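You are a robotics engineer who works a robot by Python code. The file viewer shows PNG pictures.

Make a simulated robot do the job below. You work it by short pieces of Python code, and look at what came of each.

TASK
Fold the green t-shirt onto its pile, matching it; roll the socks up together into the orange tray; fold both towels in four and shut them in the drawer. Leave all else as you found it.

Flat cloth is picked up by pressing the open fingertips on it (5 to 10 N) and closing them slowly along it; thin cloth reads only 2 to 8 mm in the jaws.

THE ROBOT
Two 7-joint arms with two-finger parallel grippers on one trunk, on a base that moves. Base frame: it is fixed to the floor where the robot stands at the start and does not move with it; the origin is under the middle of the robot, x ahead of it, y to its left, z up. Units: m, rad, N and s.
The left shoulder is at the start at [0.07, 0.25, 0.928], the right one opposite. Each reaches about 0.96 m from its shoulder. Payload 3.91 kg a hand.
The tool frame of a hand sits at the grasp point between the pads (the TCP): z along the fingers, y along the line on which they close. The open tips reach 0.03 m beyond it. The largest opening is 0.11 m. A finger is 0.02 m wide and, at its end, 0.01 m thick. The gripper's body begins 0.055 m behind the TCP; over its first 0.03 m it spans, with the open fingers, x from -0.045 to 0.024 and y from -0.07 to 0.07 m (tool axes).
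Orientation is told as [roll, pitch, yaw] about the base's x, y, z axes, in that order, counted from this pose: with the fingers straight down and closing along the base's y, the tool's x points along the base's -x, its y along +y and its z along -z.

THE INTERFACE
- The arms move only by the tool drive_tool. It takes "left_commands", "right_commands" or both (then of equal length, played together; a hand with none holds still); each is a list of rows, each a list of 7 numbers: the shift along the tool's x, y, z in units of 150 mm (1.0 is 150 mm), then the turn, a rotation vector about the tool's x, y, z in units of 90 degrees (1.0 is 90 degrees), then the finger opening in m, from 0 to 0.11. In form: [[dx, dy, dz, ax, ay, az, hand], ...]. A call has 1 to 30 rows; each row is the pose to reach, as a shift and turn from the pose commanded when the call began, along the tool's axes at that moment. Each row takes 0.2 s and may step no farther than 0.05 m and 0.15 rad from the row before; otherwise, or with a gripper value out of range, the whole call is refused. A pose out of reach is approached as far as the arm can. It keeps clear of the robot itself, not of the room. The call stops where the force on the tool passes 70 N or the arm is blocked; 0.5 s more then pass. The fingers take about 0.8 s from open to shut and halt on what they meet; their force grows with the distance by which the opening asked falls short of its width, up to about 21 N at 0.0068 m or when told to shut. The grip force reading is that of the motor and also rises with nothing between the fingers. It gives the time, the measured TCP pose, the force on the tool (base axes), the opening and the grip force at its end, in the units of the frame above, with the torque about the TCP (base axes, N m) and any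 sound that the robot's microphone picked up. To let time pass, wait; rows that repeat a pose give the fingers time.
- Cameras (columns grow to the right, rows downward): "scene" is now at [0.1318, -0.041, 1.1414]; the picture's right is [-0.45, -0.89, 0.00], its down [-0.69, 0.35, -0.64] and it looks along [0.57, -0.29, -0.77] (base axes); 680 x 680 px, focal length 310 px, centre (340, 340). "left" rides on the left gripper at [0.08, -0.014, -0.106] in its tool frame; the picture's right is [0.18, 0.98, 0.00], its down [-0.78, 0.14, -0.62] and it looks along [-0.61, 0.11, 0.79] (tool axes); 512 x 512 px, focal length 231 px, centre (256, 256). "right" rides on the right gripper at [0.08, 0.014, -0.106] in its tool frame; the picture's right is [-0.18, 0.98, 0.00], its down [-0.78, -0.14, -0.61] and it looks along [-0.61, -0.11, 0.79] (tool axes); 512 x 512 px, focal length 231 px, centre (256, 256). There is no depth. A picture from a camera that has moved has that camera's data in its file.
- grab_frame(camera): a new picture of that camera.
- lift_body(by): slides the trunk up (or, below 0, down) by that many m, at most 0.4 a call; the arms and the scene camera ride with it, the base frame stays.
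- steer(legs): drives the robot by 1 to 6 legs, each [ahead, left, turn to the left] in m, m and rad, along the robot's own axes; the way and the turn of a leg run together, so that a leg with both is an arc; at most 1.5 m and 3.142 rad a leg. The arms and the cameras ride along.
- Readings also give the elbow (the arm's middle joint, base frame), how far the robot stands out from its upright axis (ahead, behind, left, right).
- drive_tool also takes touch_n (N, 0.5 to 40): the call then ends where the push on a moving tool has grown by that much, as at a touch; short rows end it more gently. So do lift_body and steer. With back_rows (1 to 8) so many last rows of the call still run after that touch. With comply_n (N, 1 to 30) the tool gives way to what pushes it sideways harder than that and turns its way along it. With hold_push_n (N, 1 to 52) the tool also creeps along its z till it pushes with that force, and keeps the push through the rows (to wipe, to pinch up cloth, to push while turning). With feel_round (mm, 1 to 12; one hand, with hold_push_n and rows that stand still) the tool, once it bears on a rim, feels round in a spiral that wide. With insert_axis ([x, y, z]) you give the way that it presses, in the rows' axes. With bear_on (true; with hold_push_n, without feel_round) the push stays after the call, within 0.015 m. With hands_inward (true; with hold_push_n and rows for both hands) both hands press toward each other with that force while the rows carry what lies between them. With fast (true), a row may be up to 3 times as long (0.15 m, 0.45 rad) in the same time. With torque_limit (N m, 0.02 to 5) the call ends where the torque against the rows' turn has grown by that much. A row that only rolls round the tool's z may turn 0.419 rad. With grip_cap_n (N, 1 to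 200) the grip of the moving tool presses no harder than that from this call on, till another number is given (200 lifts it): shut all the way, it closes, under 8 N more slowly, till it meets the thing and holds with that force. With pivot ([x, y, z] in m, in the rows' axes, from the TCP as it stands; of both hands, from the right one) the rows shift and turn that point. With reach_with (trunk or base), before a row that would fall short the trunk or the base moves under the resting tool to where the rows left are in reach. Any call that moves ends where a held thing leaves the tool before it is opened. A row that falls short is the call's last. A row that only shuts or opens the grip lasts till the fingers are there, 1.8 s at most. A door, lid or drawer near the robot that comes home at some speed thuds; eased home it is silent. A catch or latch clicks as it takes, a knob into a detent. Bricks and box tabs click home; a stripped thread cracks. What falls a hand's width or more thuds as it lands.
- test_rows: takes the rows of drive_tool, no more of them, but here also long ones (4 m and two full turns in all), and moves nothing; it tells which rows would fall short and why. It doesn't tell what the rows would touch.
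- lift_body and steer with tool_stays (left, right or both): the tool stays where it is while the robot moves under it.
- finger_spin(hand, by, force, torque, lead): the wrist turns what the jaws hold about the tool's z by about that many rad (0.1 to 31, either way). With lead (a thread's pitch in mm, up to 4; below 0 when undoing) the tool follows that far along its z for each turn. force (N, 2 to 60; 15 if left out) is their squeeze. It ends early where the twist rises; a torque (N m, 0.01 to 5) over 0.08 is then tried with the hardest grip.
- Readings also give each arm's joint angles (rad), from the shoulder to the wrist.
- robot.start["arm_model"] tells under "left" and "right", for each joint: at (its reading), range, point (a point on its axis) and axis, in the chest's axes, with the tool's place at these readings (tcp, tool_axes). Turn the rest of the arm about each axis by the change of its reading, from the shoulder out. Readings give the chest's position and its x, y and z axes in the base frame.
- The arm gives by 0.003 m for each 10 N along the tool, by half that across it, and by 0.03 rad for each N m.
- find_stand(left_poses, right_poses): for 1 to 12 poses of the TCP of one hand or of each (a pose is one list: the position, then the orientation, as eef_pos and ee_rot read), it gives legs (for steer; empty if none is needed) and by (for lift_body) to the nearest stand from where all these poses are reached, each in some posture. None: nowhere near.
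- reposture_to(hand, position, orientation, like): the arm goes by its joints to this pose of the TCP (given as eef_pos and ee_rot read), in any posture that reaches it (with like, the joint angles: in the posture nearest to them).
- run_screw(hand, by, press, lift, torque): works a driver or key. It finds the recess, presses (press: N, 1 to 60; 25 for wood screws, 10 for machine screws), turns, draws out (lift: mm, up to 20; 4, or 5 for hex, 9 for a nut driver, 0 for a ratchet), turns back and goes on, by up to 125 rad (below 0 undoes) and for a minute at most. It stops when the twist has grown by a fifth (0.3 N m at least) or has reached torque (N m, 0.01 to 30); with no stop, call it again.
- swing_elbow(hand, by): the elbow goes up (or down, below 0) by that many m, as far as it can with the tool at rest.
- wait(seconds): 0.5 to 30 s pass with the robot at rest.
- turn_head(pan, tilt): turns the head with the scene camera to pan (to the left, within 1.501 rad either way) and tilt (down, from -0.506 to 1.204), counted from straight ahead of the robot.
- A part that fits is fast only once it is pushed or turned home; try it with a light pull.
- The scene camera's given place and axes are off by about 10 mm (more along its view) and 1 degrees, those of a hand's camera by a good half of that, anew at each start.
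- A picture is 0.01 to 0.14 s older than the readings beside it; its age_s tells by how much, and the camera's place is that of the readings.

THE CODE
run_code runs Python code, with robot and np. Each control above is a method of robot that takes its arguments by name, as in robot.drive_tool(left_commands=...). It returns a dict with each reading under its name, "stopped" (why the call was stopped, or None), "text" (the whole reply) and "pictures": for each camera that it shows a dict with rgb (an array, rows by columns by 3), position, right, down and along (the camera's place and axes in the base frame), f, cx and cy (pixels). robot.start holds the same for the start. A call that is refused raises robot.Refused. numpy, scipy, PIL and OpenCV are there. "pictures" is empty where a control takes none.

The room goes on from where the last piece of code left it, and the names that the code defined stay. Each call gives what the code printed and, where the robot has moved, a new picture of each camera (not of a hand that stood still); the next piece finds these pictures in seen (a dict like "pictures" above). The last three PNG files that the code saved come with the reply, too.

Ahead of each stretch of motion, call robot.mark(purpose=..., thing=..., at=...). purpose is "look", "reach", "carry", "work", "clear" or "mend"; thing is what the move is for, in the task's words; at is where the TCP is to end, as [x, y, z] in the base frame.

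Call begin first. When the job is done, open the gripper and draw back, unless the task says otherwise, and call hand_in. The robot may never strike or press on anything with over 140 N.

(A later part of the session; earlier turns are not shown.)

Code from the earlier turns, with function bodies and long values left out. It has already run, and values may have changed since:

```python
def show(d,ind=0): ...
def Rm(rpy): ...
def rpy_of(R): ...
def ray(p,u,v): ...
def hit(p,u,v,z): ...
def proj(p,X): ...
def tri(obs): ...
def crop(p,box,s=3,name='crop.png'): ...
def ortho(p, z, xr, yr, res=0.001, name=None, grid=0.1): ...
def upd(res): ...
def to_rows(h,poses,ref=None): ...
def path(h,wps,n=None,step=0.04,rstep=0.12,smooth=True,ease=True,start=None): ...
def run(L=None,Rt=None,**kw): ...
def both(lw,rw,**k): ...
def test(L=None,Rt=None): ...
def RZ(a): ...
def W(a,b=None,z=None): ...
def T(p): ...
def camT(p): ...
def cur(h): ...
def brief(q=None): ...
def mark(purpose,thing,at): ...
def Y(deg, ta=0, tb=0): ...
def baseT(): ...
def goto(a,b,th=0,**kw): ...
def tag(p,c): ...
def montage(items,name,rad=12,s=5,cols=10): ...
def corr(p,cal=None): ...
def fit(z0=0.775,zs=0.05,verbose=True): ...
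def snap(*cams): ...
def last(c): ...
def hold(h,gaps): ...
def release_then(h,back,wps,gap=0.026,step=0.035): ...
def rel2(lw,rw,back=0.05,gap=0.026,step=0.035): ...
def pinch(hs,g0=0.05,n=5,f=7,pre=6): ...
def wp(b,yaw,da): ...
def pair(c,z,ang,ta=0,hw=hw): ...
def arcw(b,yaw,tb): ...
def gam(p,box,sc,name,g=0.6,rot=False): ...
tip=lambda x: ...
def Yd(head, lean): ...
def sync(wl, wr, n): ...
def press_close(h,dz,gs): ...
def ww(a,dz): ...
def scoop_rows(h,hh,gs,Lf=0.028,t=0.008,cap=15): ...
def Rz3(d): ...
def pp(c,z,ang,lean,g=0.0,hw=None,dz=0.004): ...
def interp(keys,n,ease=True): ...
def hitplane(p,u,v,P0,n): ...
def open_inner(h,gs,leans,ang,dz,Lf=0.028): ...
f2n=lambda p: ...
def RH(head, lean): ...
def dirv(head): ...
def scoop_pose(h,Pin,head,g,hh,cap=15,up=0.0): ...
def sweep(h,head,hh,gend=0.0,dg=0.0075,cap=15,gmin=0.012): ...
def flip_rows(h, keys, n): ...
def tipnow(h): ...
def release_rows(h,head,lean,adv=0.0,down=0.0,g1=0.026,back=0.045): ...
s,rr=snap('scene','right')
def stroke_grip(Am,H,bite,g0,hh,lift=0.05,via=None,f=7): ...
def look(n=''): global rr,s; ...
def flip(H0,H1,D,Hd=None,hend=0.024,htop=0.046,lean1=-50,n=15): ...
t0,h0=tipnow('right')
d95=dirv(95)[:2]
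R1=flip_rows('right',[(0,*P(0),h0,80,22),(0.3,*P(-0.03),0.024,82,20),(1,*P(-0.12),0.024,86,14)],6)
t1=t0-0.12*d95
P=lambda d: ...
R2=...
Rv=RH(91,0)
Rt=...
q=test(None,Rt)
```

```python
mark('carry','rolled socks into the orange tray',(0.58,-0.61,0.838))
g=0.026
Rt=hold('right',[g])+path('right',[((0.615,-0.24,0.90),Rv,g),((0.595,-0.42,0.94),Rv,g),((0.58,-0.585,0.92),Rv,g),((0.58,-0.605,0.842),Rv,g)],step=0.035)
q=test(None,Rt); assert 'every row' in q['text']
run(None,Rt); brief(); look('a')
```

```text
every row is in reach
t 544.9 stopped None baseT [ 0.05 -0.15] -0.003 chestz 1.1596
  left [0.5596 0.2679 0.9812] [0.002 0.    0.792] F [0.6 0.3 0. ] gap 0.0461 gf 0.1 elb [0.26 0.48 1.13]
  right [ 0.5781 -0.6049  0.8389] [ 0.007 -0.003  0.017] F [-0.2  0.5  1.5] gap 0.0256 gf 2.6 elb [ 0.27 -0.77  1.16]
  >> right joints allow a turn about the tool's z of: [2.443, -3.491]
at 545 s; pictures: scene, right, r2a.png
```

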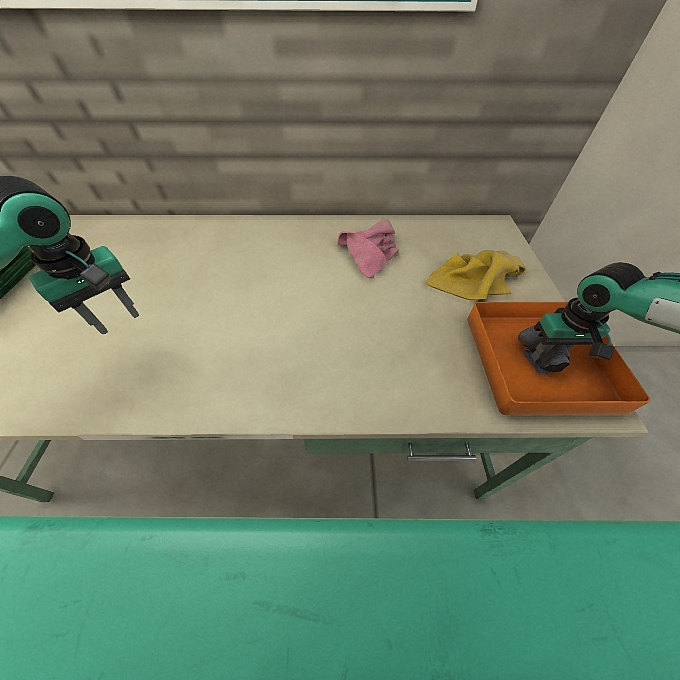

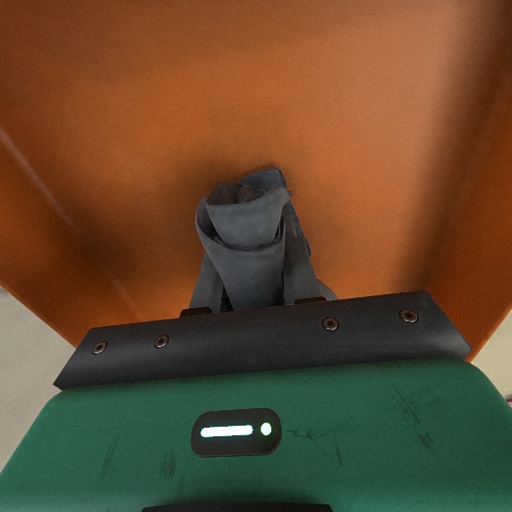

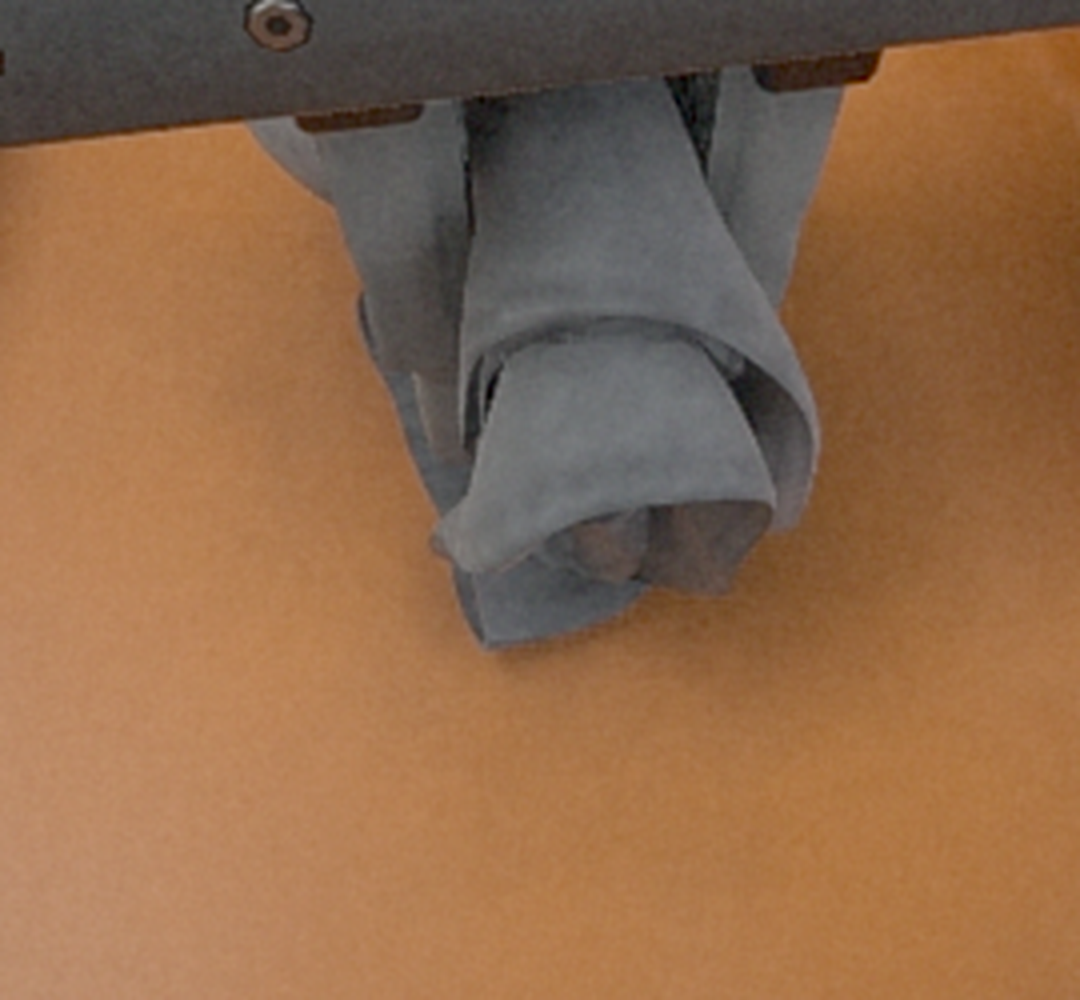

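```python
mark('clear','rolled socks',(0.60,-0.585,0.97))
p,R,g=cur('right')
Rt=[(p+[0,db,dz],Rv,gg) for db,dz,gg in [(0.005,0.001,0.04),(0.010,0.002,0.058),(0.015,0.004,0.078),(0.017,0.006,0.10)]]
run(None,Rt); look('a')
p,R,g=cur('right')
run(None,path('right',[(p+[0,0,0.06],Rv,0.10),((0.60,-0.58,0.97),Rv,0.08)],step=0.035)); brief()
look('b')
gam(s,(450,280,670,440),4,'s2.png',0.7)
```

```text
t 548.0 stopped None baseT [ 0.05 -0.15] -0.003 chestz 1.159
  left [0.5598 0.2678 0.9812] [0.002 0.    0.79 ] F [ 0.8 -0.2  0.3] gap 0.0461 gf 0.0 elb [0.26 0.48 1.13]
  right [ 0.6003 -0.5804  0.9705] [ 0.002 -0.002  0.017] F [0.  0.  0.5] gap 0.0799 gf 0.0 elb [ 0.27 -0.76  1.19]
  >> right joints allow a turn about the tool's z of: [2.443, -3.491]
at 548 s; pictures: scene, right, r2a.png, r2b.png, s2.png
```

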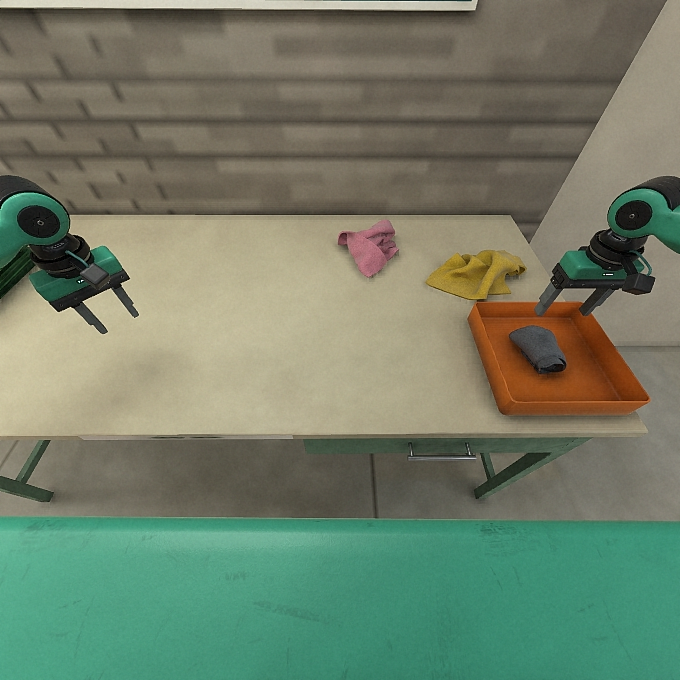

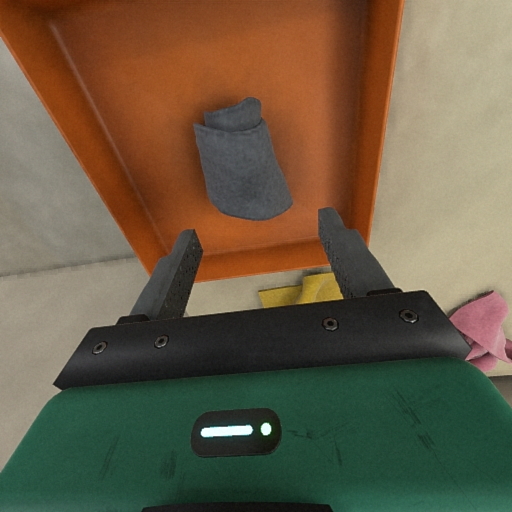

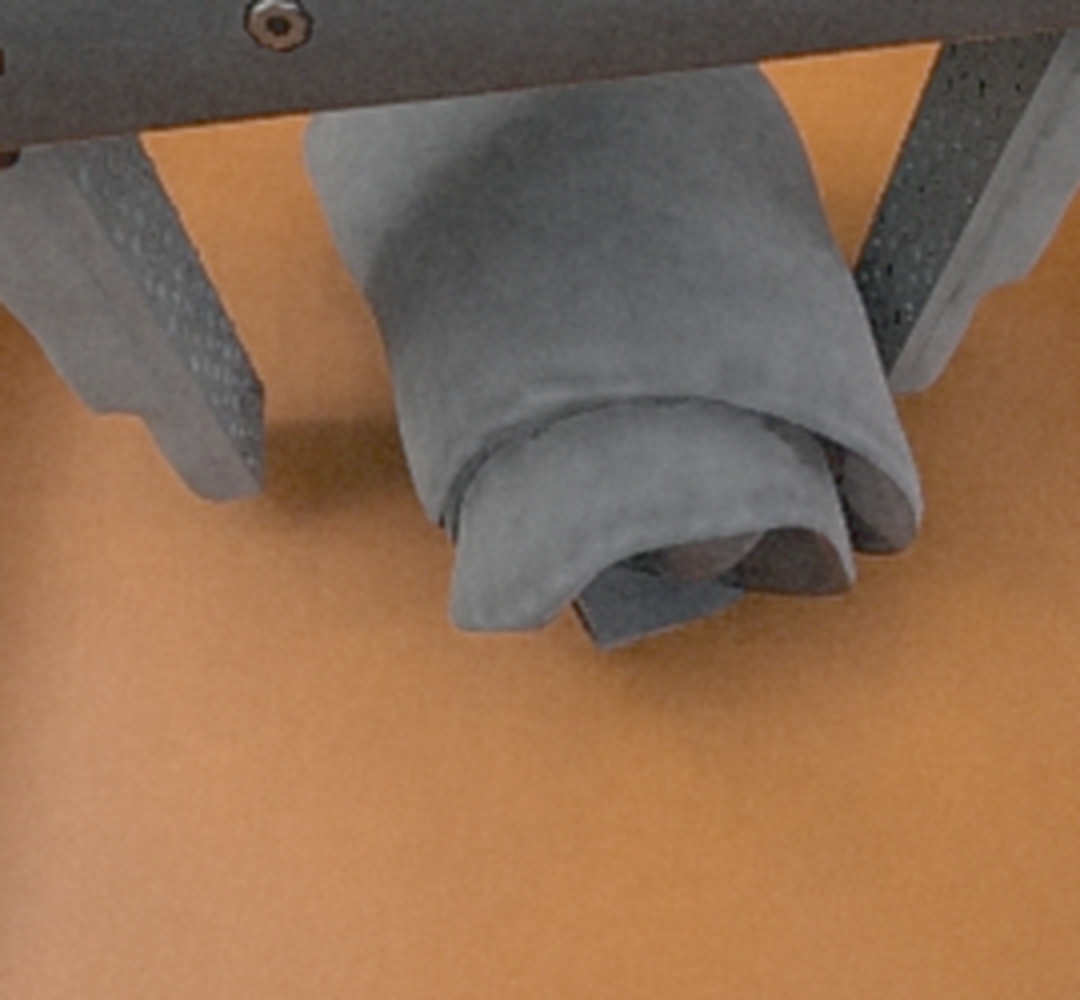

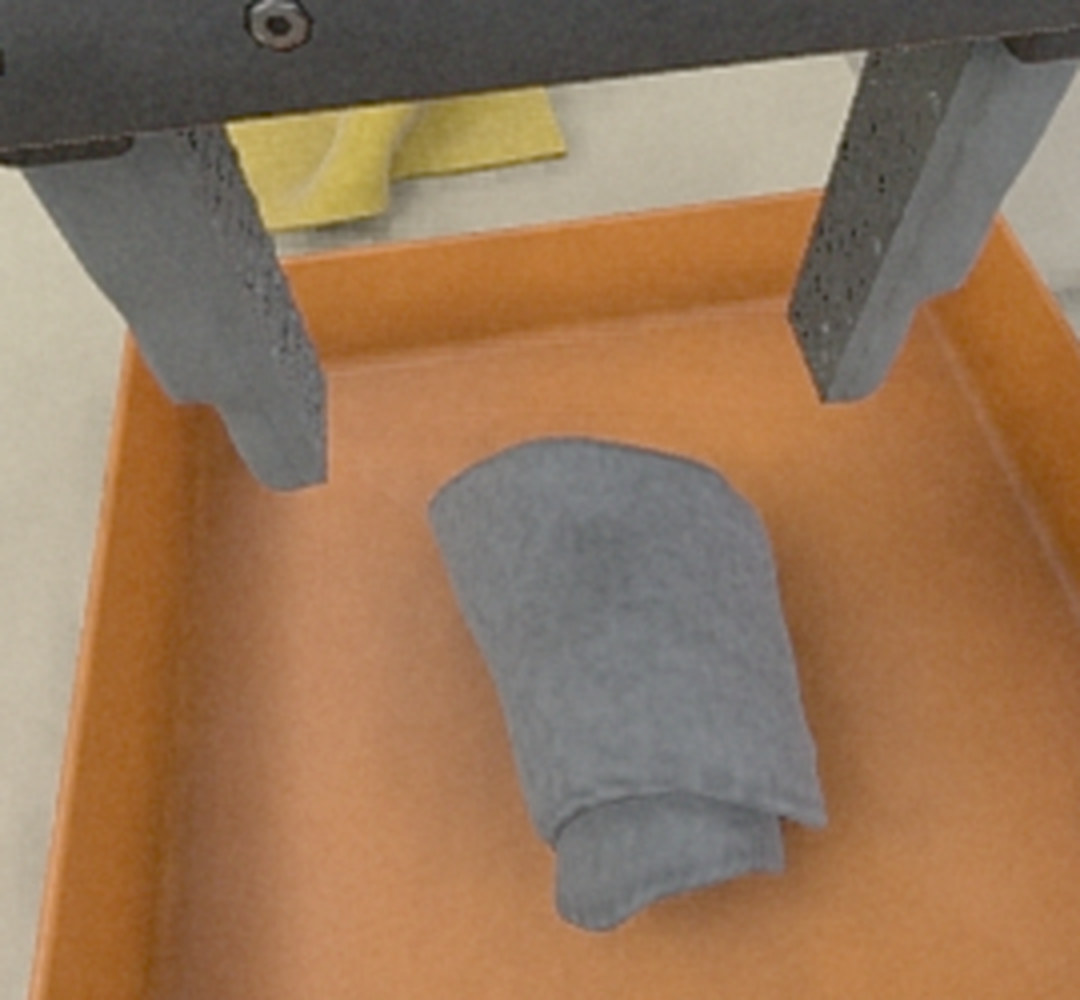

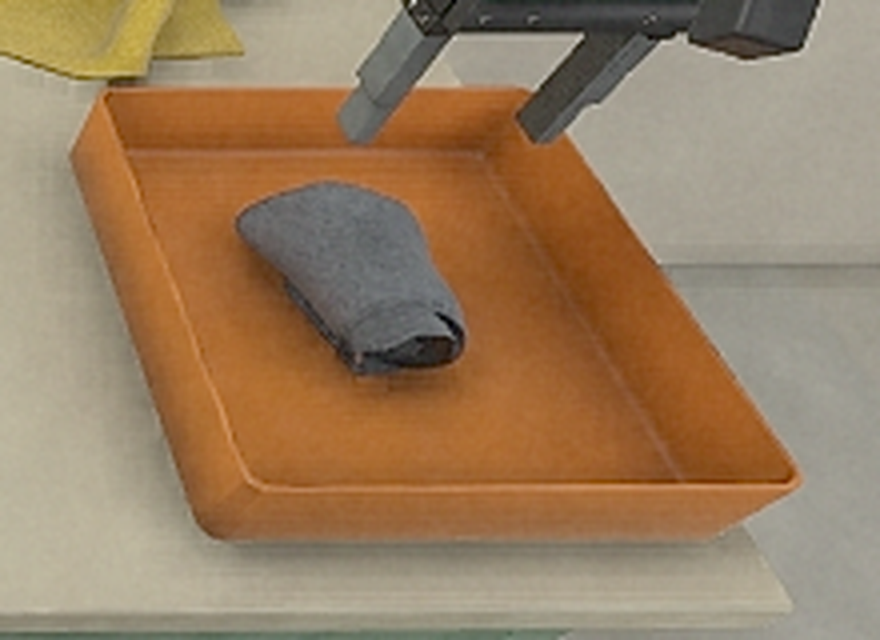

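```python
print('wall base',hit(s,660,346,0.0),hit(s,620,346,0.0))
gam(s,(320,200,550,320),5,'s2.png',0.8)
gam(s,(280,420,660,510),3,'s3.png',0.6)
sd=s
```

```text
wall base [ 1.22432859 -1.95881581  0.        ] [ 1.22345859 -1.7310859   0.        ]
at 548 s; pictures: s2.png, s3.png
```

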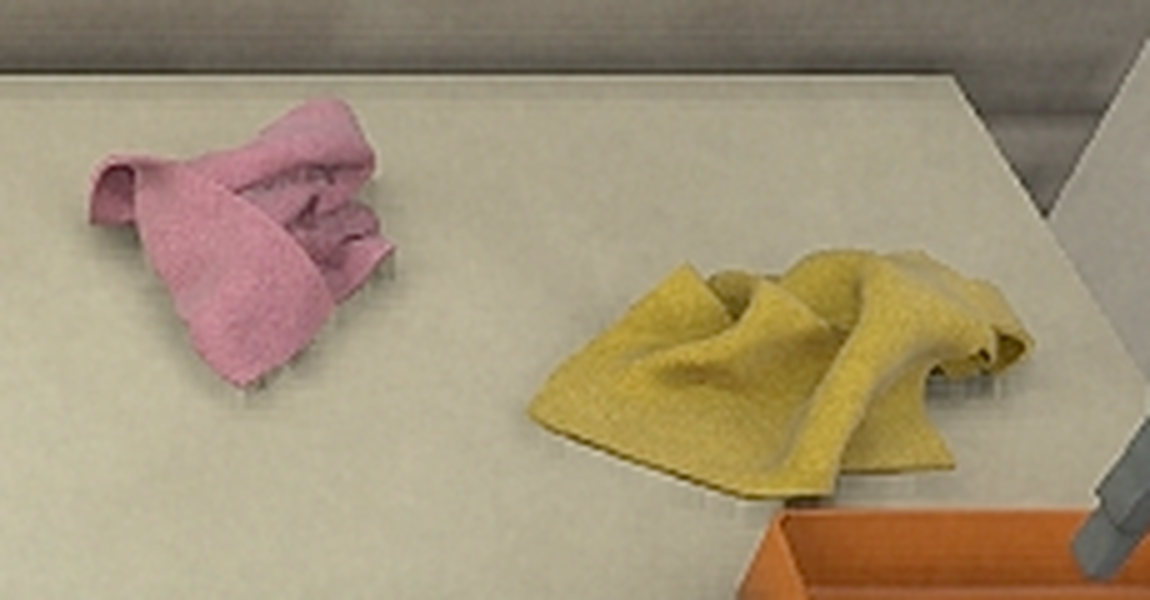

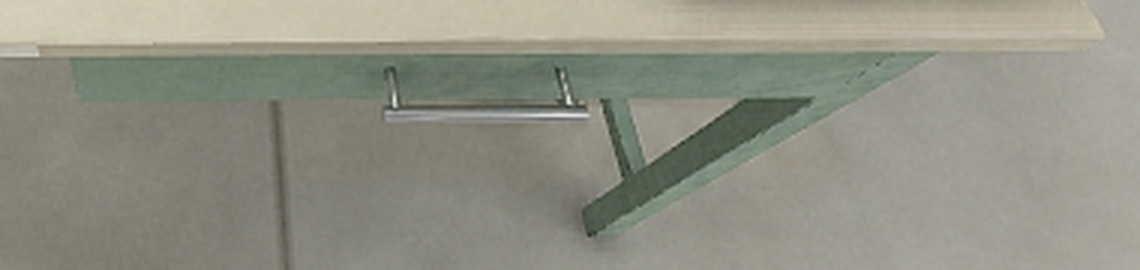

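```python
mark('reach','yellow towel, two corners',(0.83,-0.50,0.90))
goto(0.14,-0.31,0.0); brief()
s=snap('scene'); s=s[0] if isinstance(s,(list,tuple)) else s
s_tow=s
ortho(s,0.805,(0.74,1.2),(-0.75,-0.08),0.0006,'o.png',0.05)
```

```text
t 549.9 stopped None baseT [ 0.138 -0.303] 0.0 chestz 1.1589
  left [0.6506 0.1063 0.9811] [0.002 0.    0.792] F [ 0.7 -0.2  0.1] gap 0.0461 gf 0.0 elb [0.35 0.32 1.13]
  right [ 0.6919 -0.7421  0.9688] [0.004 0.    0.019] F [-0.2  0.2  0.6] gap 0.0799 gf 0.0 elb [ 0.37 -0.92  1.19]
at 550 s; pictures: scene, right, left, o.png
```

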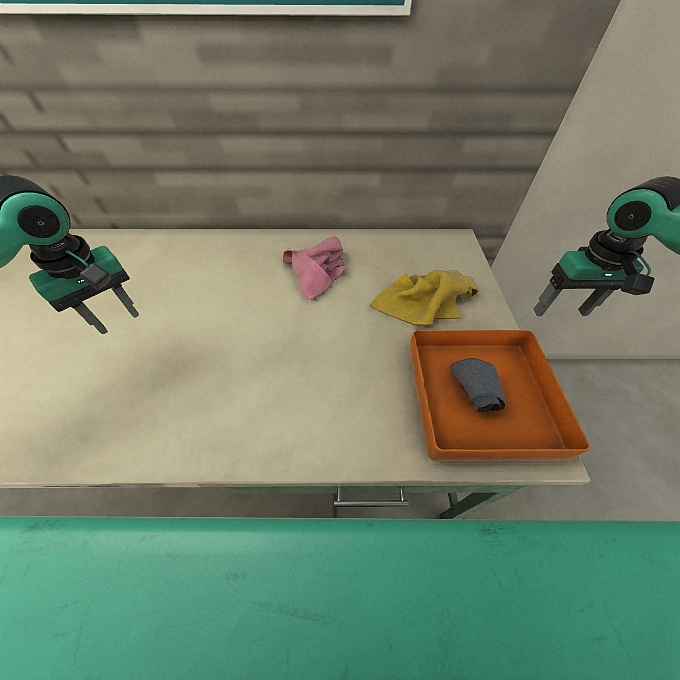

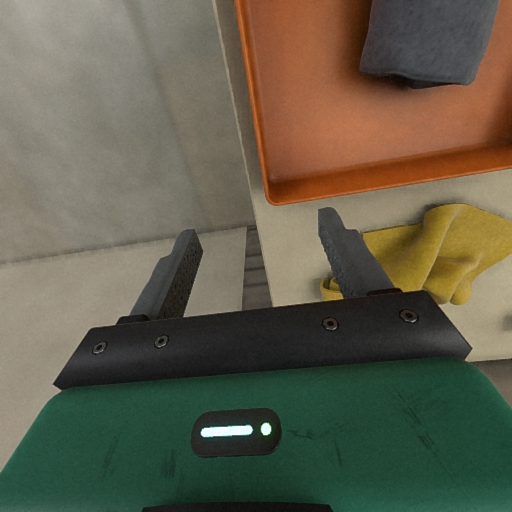

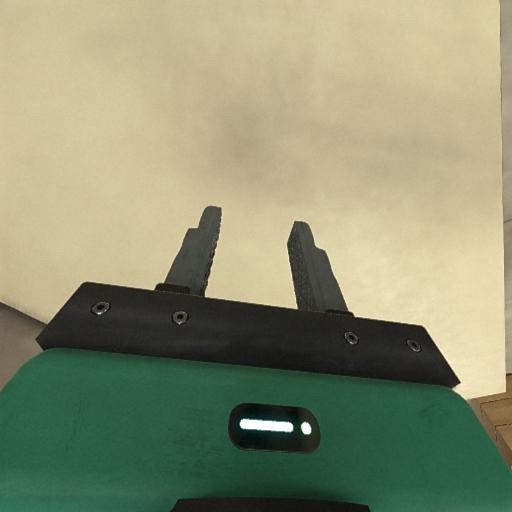

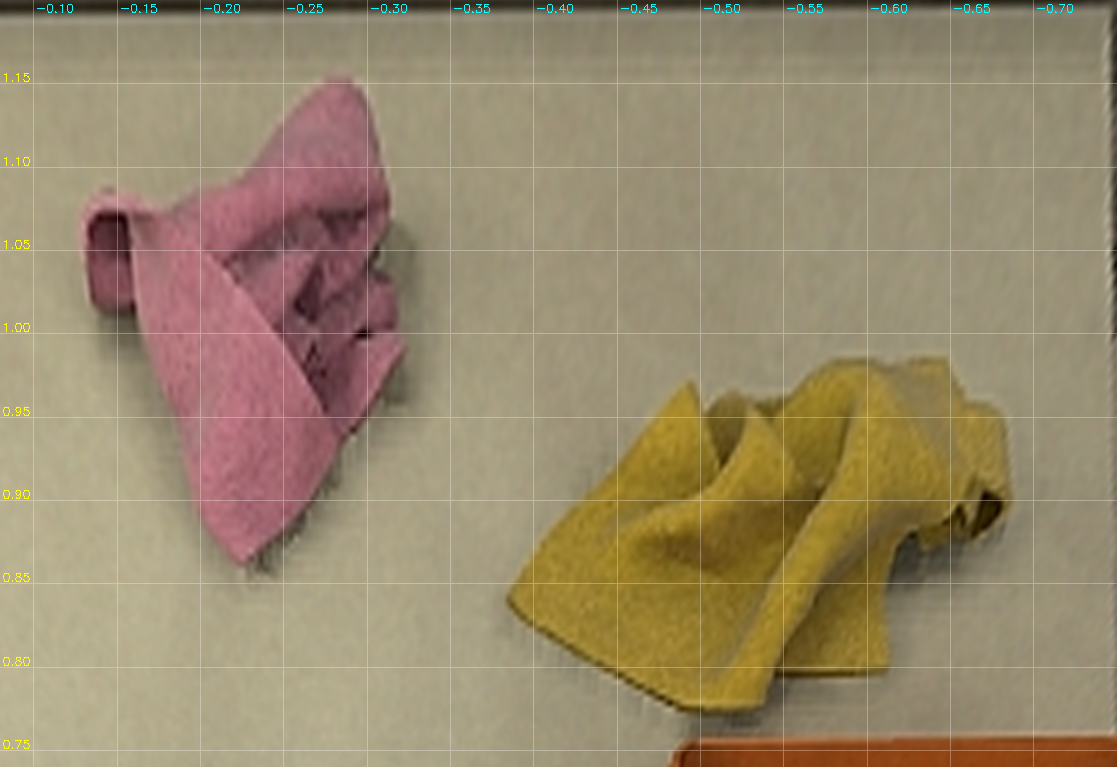

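```python
PL=np.array([0.858,-0.419]); PR=np.array([0.829,-0.594])
wl=[((0.76,-0.15,0.97),Y(-45),0.04),(np.r_[PL,0.90],Y(-122.5),0.04)]
wr=[((0.77,-0.67,0.96),Y(45),0.05),(np.r_[PR,0.905],Y(90),0.04)]
L,Rt=both(wl,wr,step=0.04,rstep=0.14)
print(len(L))
q=test(L,Rt); assert 'every row' in q['text']
run(L,Rt); brief()
s,l,rr=snap('scene','left','right')
ortho(l,0.804,(0.74,1.0),(-0.6,-0.34),0.0004,'ol.png',0.02)
ortho(rr,0.804,(0.74,1.0),(-0.72,-0.46),0.0004,'or.png',0.02)
```

```text
22
every row is in reach
t 554.8 stopped None baseT [ 0.138 -0.303] 0.0 chestz 1.1593
  left [ 0.8586 -0.4185  0.8996] [-0.003 -0.004 -2.137] F [0.9 0.3 0.6] gap 0.0403 gf 0.0 elb [ 0.6  -0.15  1.11]
  right [ 0.8288 -0.5928  0.9054] [0.    0.005 1.572] F [-0.   0.3  0.4] gap 0.04 gf 0.0 elb [ 0.53 -0.8   1.17]
  >> left joints allow a turn about the tool's z of: [1.571, -4.363]
  >> right joints allow a turn about the tool's z of: [3.84, -2.094]
at 555 s; pictures: scene, right, left, ol.png, or.png
```

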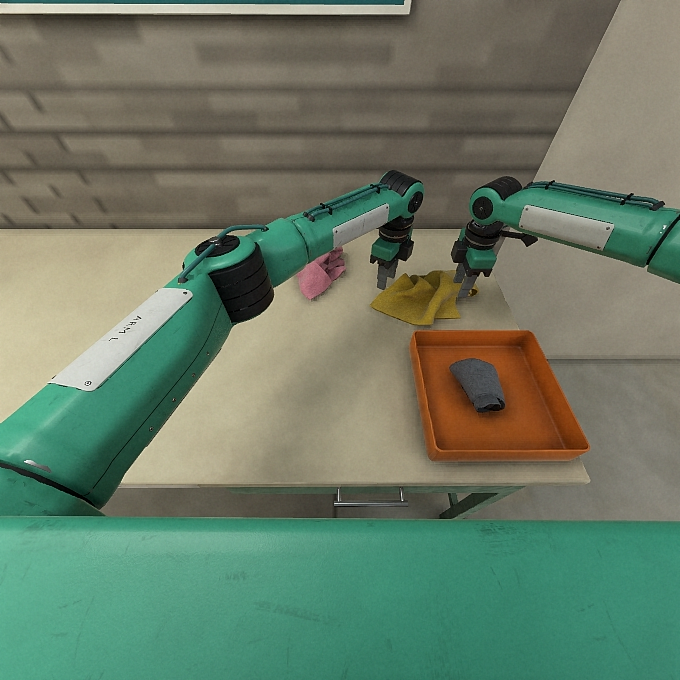

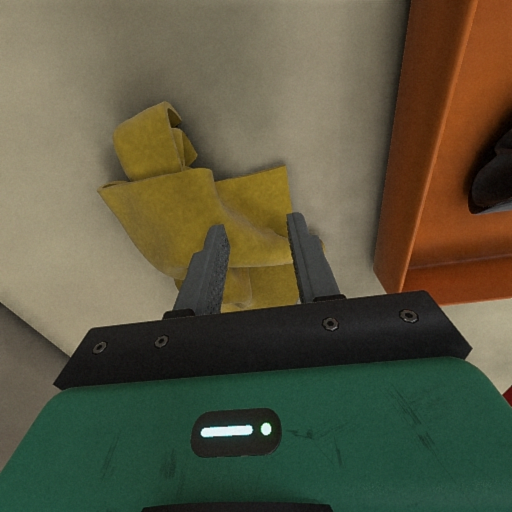

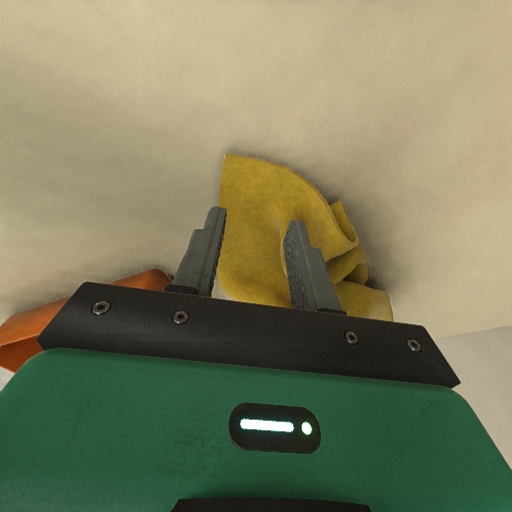

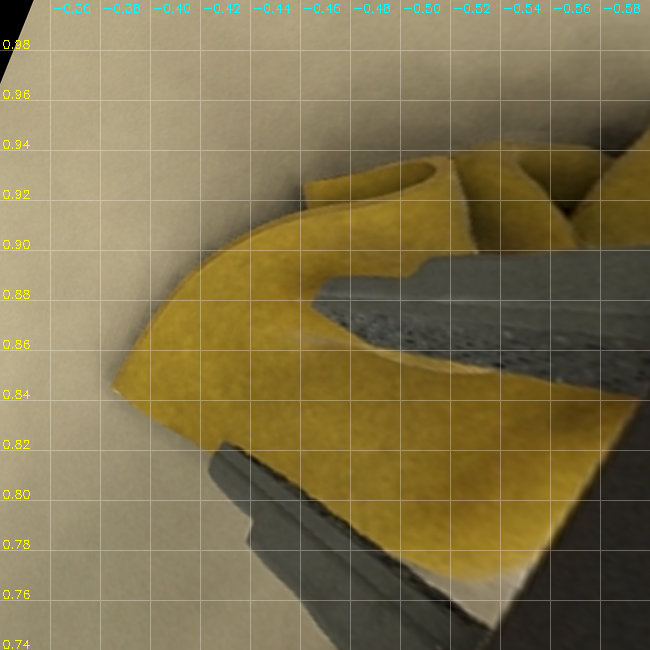

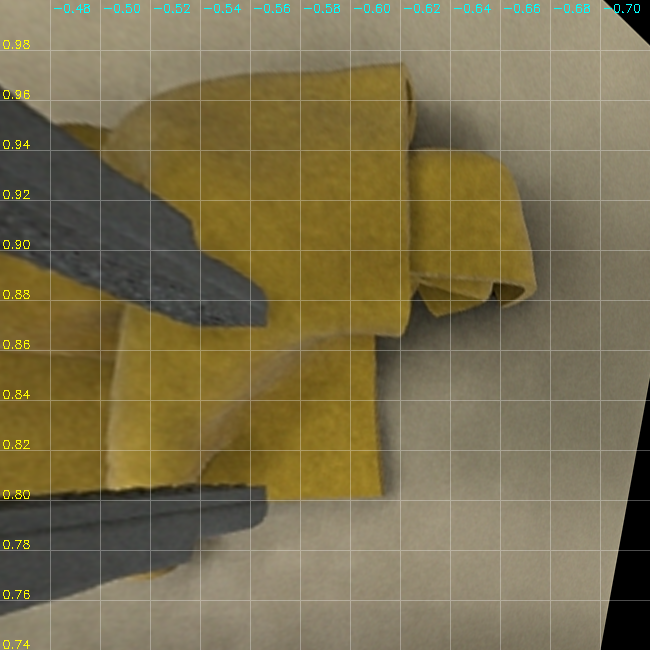

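```python
L,Rt=both([((0.860,-0.417,0.832),Y(-122.5),0.038)],[((0.829,-0.596,0.836),Y(90),0.036)],step=0.03)
run(L,Rt)
def pinch2(gl,gr,pre=5,n=3,f=7):
    L=hold('left',[gl]*pre+list(np.linspace(gl,0.013,n+1)[1:])+[0.0]) if gl else None
    Rt=hold('right',[gr]*pre+list(np.linspace(gr,0.013,n+1)[1:])+[0.0]) if gr else None
    return run(L,Rt,hold_push_n=f)
pinch2(0.038,0.036); brief()
```

```text
t 559.8 stopped None baseT [ 0.138 -0.303] 0.0 chestz 1.1603
  left [ 0.8598 -0.4167  0.8291] [ 0.007  0.009 -2.142] F [ 2.3 -0.7  7.7] gap 0.0043 gf 21.3 elb [ 0.58 -0.17  1.07]
  right [ 0.8293 -0.596   0.8357] [-1.000e-03 -4.000e-03  1.572e+00] F [-1.4  1.1  7.2] gap 0.004 gf 21.1 elb [ 0.53 -0.79  1.14]
  >> left joints allow a turn about the tool's z of: [1.571, -4.363]
  >> right joints allow a turn about the tool's z of: [3.84, -1.92]
at 560 s; pictures: scene, right, left
```

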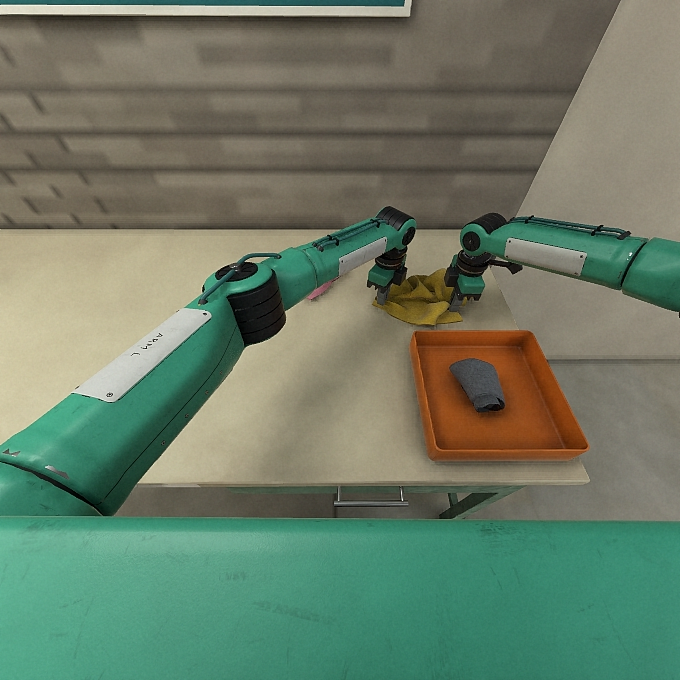

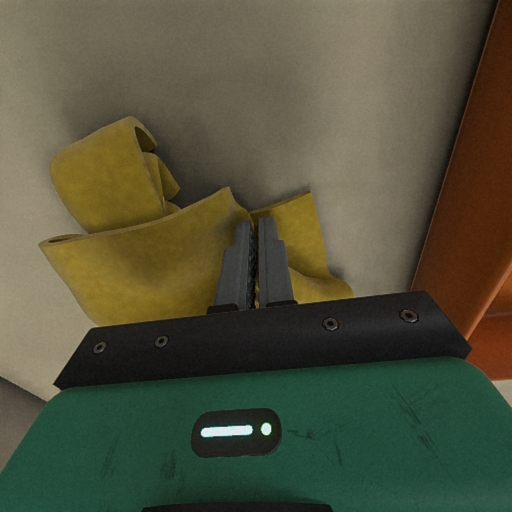

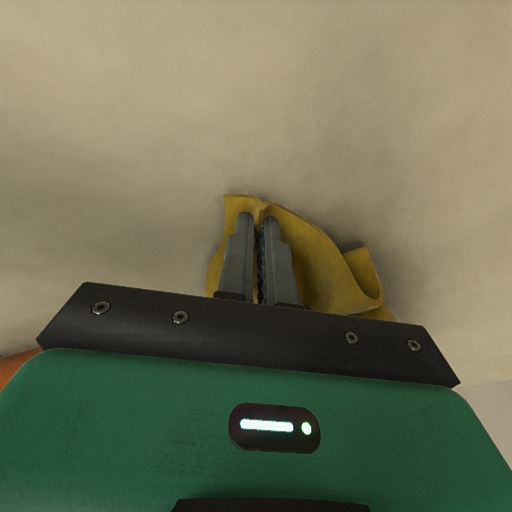

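```python
mark('work','yellow towel, lift and spread',(0.82,-0.47,1.20))
wl=[((0.855,-0.405,0.90),Y(-115),0.0),((0.84,-0.385,1.05),Y(-98),0.0),((0.82,-0.36,1.19),Y(-90),0.0)]
wr=[((0.830,-0.600,0.905),Y(90),0.0),((0.83,-0.597,1.055),Y(90),0.0),((0.82,-0.58,1.194),Y(90),0.0)]
L,Rt=sync(wl,wr,14)
q=test(L,Rt); assert 'every row' in q['text']
run(L,Rt); brief()
s,l,rr=snap('scene','left','right')
```

```text
every row is in reach
t 563.1 stopped None baseT [ 0.138 -0.303] 0.0 chestz 1.1588
  left [ 0.8222 -0.359   1.1872] [-0.005 -0.005 -1.572] F [ 0.9 -1.8 -0.2] gap 0.0043 gf 20.9 elb [ 0.6  -0.08  1.26]
  right [ 0.8196 -0.5798  1.1915] [0.   0.   1.57] F [ 0.2  2.3 -0.8] gap 0.0032 gf 21.2 elb [ 0.51 -0.78  1.29]
  >> left joints allow a turn about the tool's z of: [2.269, -3.665]
  >> right joints allow a turn about the tool's z of: [4.014, -2.094]
at 564 s; pictures: scene, right, left
```

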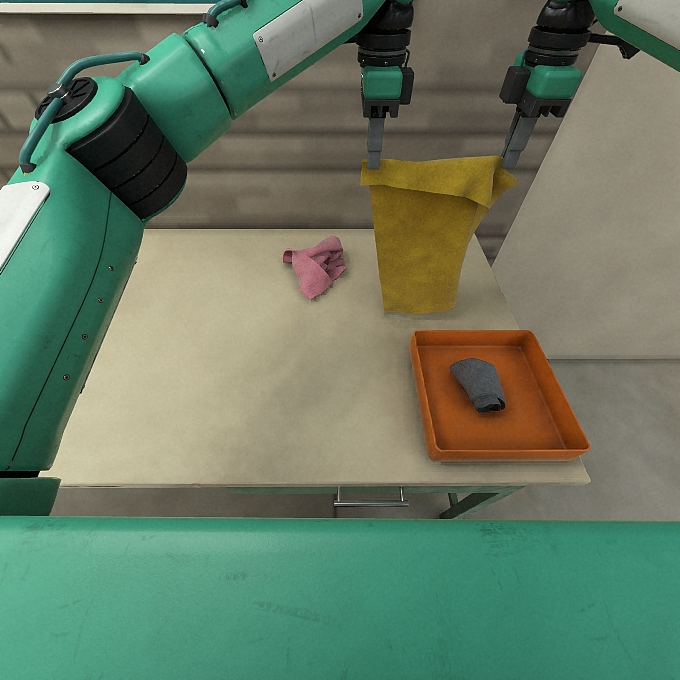

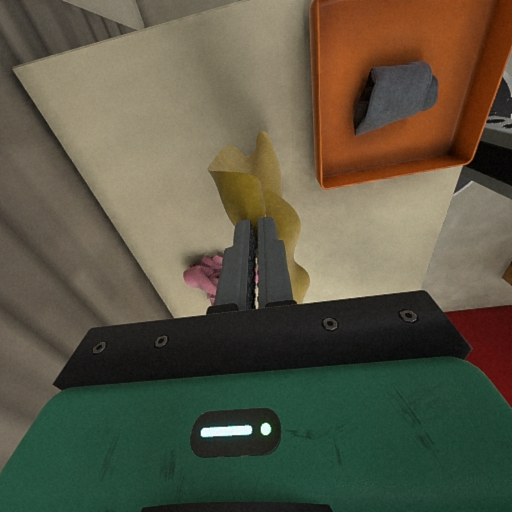

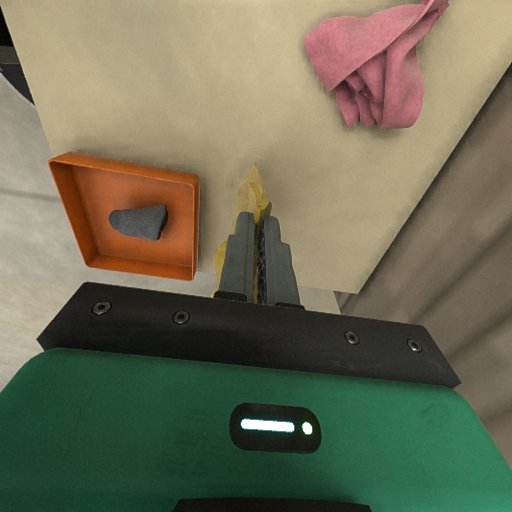

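```python
gam(s,(340,120,540,340),5,'s2.png',0.7)
gam(rr,(190,110,330,320),5,'r2.png',0.6,True)
gam(l,(190,140,330,320),5,'l2.png',0.6,True)
for nm,(u,v) in [('TL',(361,161)),('flapL',(361,183)),('BL',(384,313)),('BR',(455,310)),('midR',(470,240)),('flapR',(490,207)),('tipR',(516,181)),('topR',(500,156))]:
    print(nm,np.round(hitplane(s,u,v,(0.82,0,0),np.array([1.,0,0])),3))
```

```text
TL [ 0.82  -0.338  1.168]
flapL [ 0.82  -0.34   1.132]
BL [ 0.82  -0.419  0.798]
BR [ 0.82  -0.601  0.811]
midR [ 0.82  -0.569  1.018]
flapR [ 0.82  -0.583  1.089]
tipR [ 0.82  -0.609  1.136]
topR [ 0.82  -0.565  1.176]
at 564 s; pictures: s2.png, r2.png, l2.png
```

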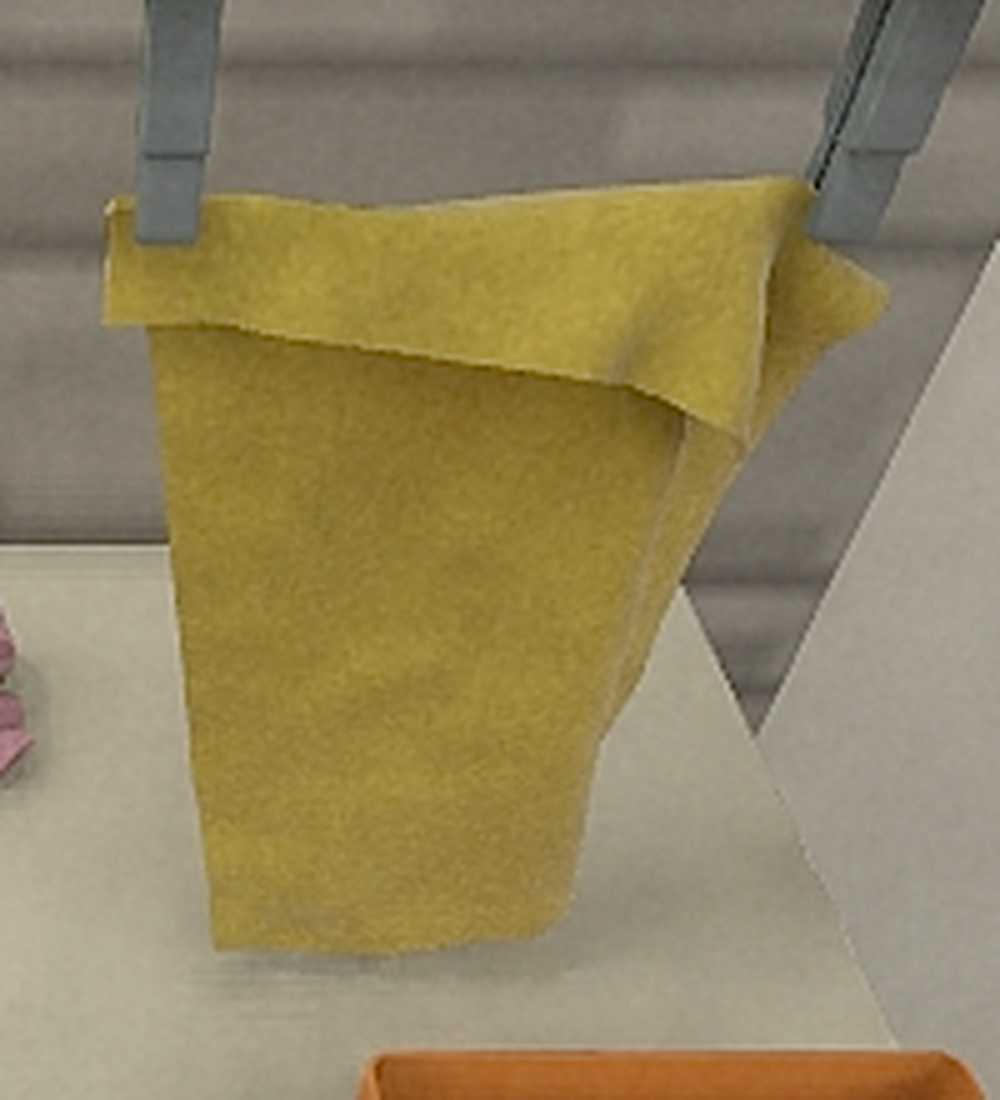

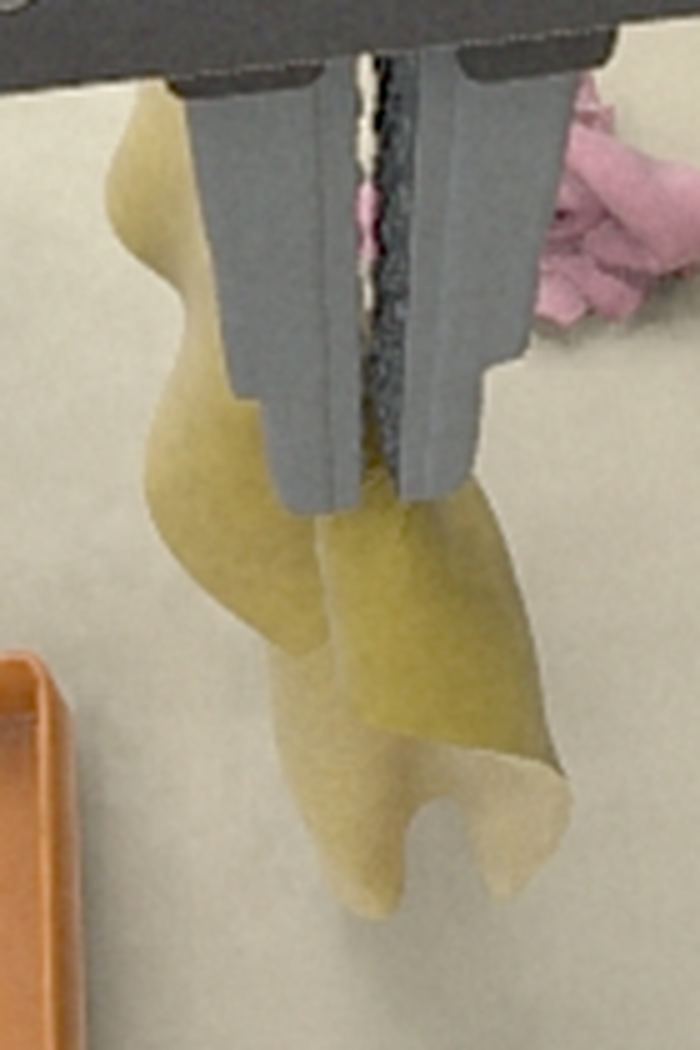

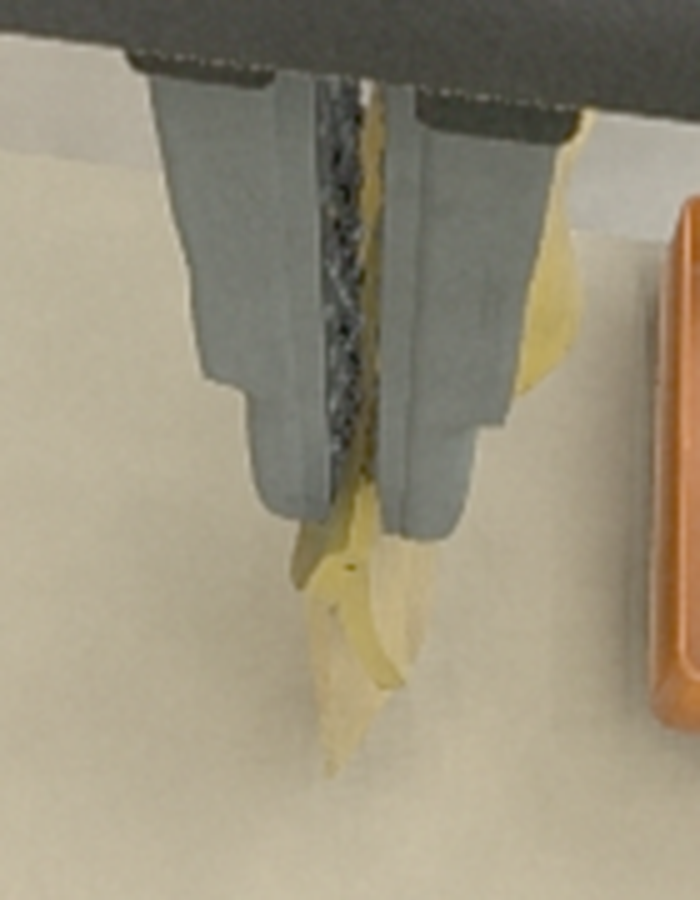

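```python
mark('work','yellow towel, spread it flat',(0.52,0.07,0.84))
def tp(a,bc,z,hw,ta=0,ang=0,g=0.0,dz=0.004):
    u=np.array([-np.sin(np.radians(ang)),np.cos(np.radians(ang))]); c=np.array([a,bc])
    Q=Rz3(ang)
    return (np.r_[c+hw*u,z],Q@Y(-90,ta,0),g),(np.r_[c-hw*u,z+dz],Q@Y(90,ta,0),g)
def tprows(keys,n):
    K=interp(keys,n); LL=[tp(*k) for k in K]
    return [x[0] for x in LL],[x[1] for x in LL]
L,Rt=tprows([(0,0.821,-0.469,1.187,0.1104,0),(0.4,0.79,-0.40,1.225,0.108,4),(1,0.78,-0.27,1.23,0.108,10)],8)
q=test(L,Rt); assert 'every row' in q['text']
run(L,Rt)
goto(0.15,0.035,0.0); brief()
s,l,rr=snap('scene','left','right')
gam(s,(230,80,450,340),4,'s2.png',0.7)
```

```text
every row is in reach
t 570.1 stopped None baseT [0.152 0.029] 0.001 chestz 1.159
  left [0.7903 0.1775 1.2295] [ 0.175  0.004 -1.561] F [ 0.9 -0.1  0.3] gap 0.0043 gf 20.8 elb [0.55 0.46 1.31]
  right [ 0.7931 -0.0379  1.2333] [-0.175  0.002  1.573] F [-0.3  1.   0.1] gap 0.0032 gf 20.6 elb [ 0.56 -0.34  1.34]
at 571 s; pictures: scene, right, left, s2.png
```

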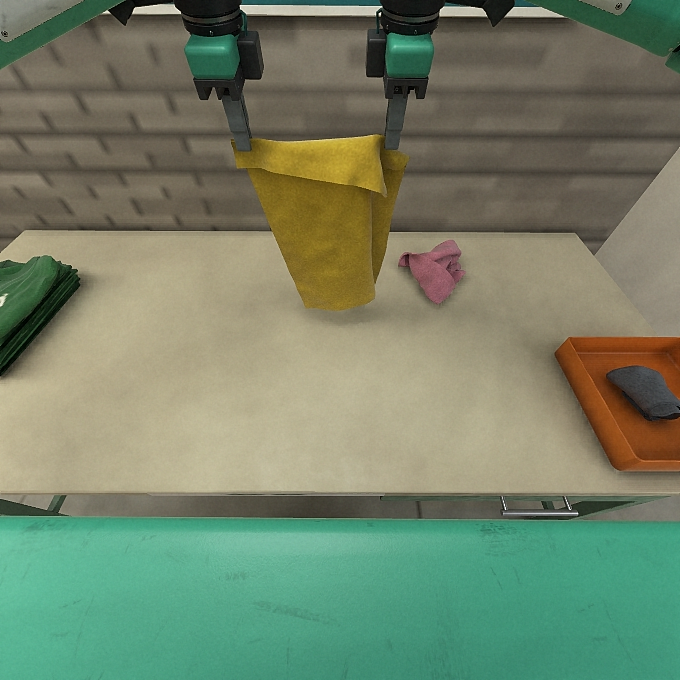

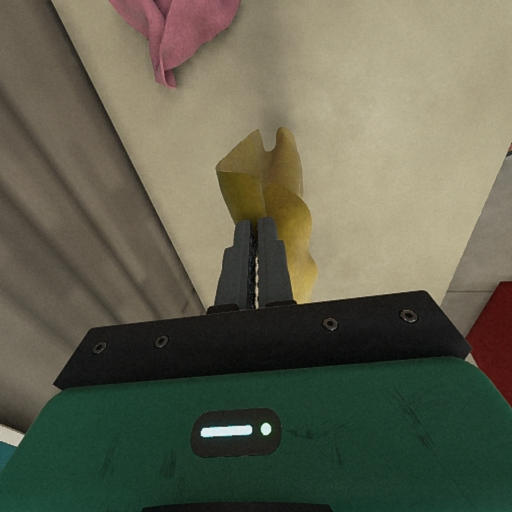

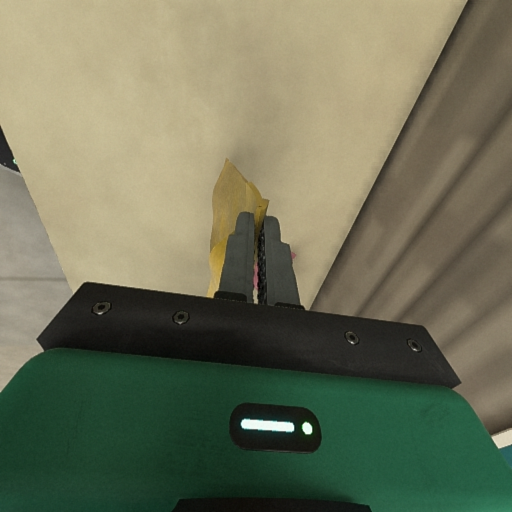

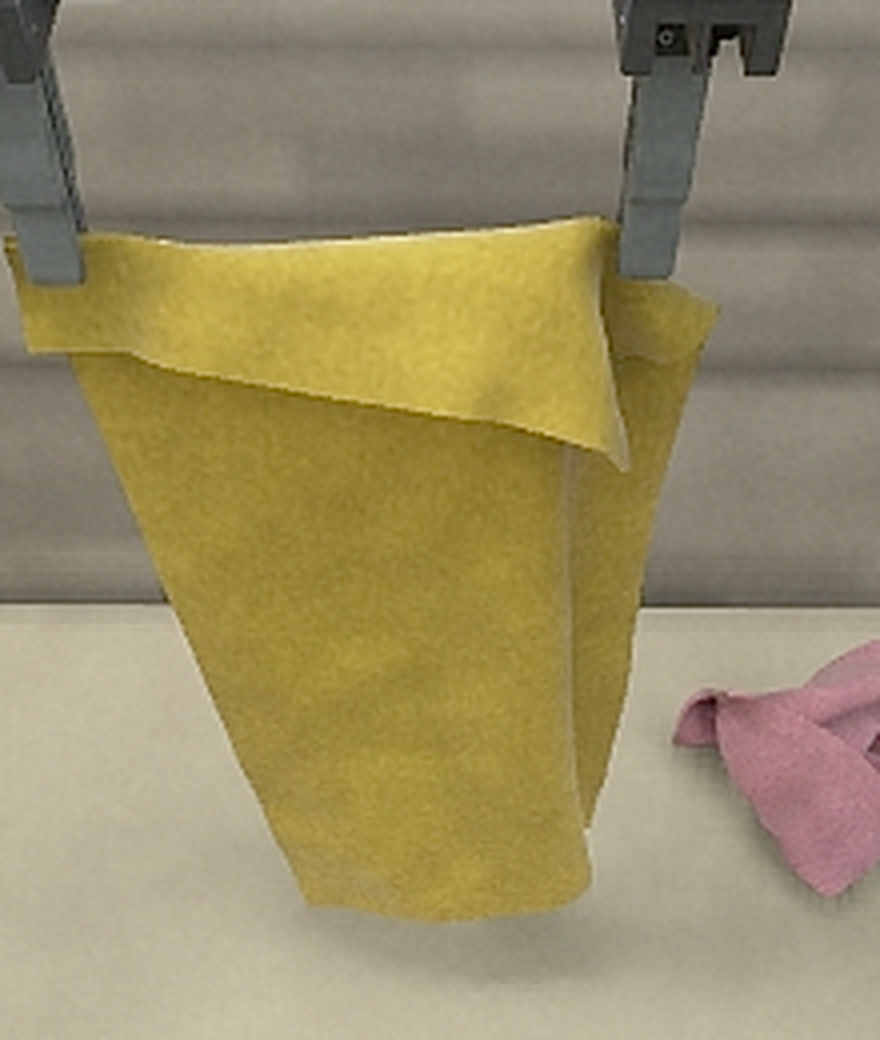

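```python
mark('mend','yellow towel, pull out the nipped pleat',(0.793,-0.09,1.233))
p,R,g=cur('right')
Rt=[(p+[0,-0.01*i,0],R,0.0) for i in range(1,6)]
r=run(None,Rt,touch_n=12); brief()
s,l,rr=snap('scene','left','right')
gam(s,(230,80,470,340),4,'s2.png',0.7)
```

```text
t 573.8 stopped stopped in row 5 (right hand): the force on the tool changed by as much as was asked; the commanded pose now lies on the row's line, as far along as the tool got baseT [0.152 0.029] 0.001 chestz 1.1591
  left [0.7898 0.1703 1.2304] [ 0.173 -0.016 -1.571] F [ 0.6 -6.8  0. ] gap 0.0043 gf 21.4 elb [0.55 0.46 1.31]
  right [ 0.7918 -0.0687  1.2333] [-0.175 -0.01   1.583] F [-0.1  7.3 -0.5] gap 0.0029 gf 20.8 elb [ 0.55 -0.37  1.33]
  >> right joints allow a turn about the tool's z of: [3.665, -2.443]
  >> stopped in row 5 (right hand): the force on the tool changed by as much as was asked; the commanded pose now lies on the row's line, as far along as the tool got
at 575 s; pictures: scene, right, left, s2.png
```

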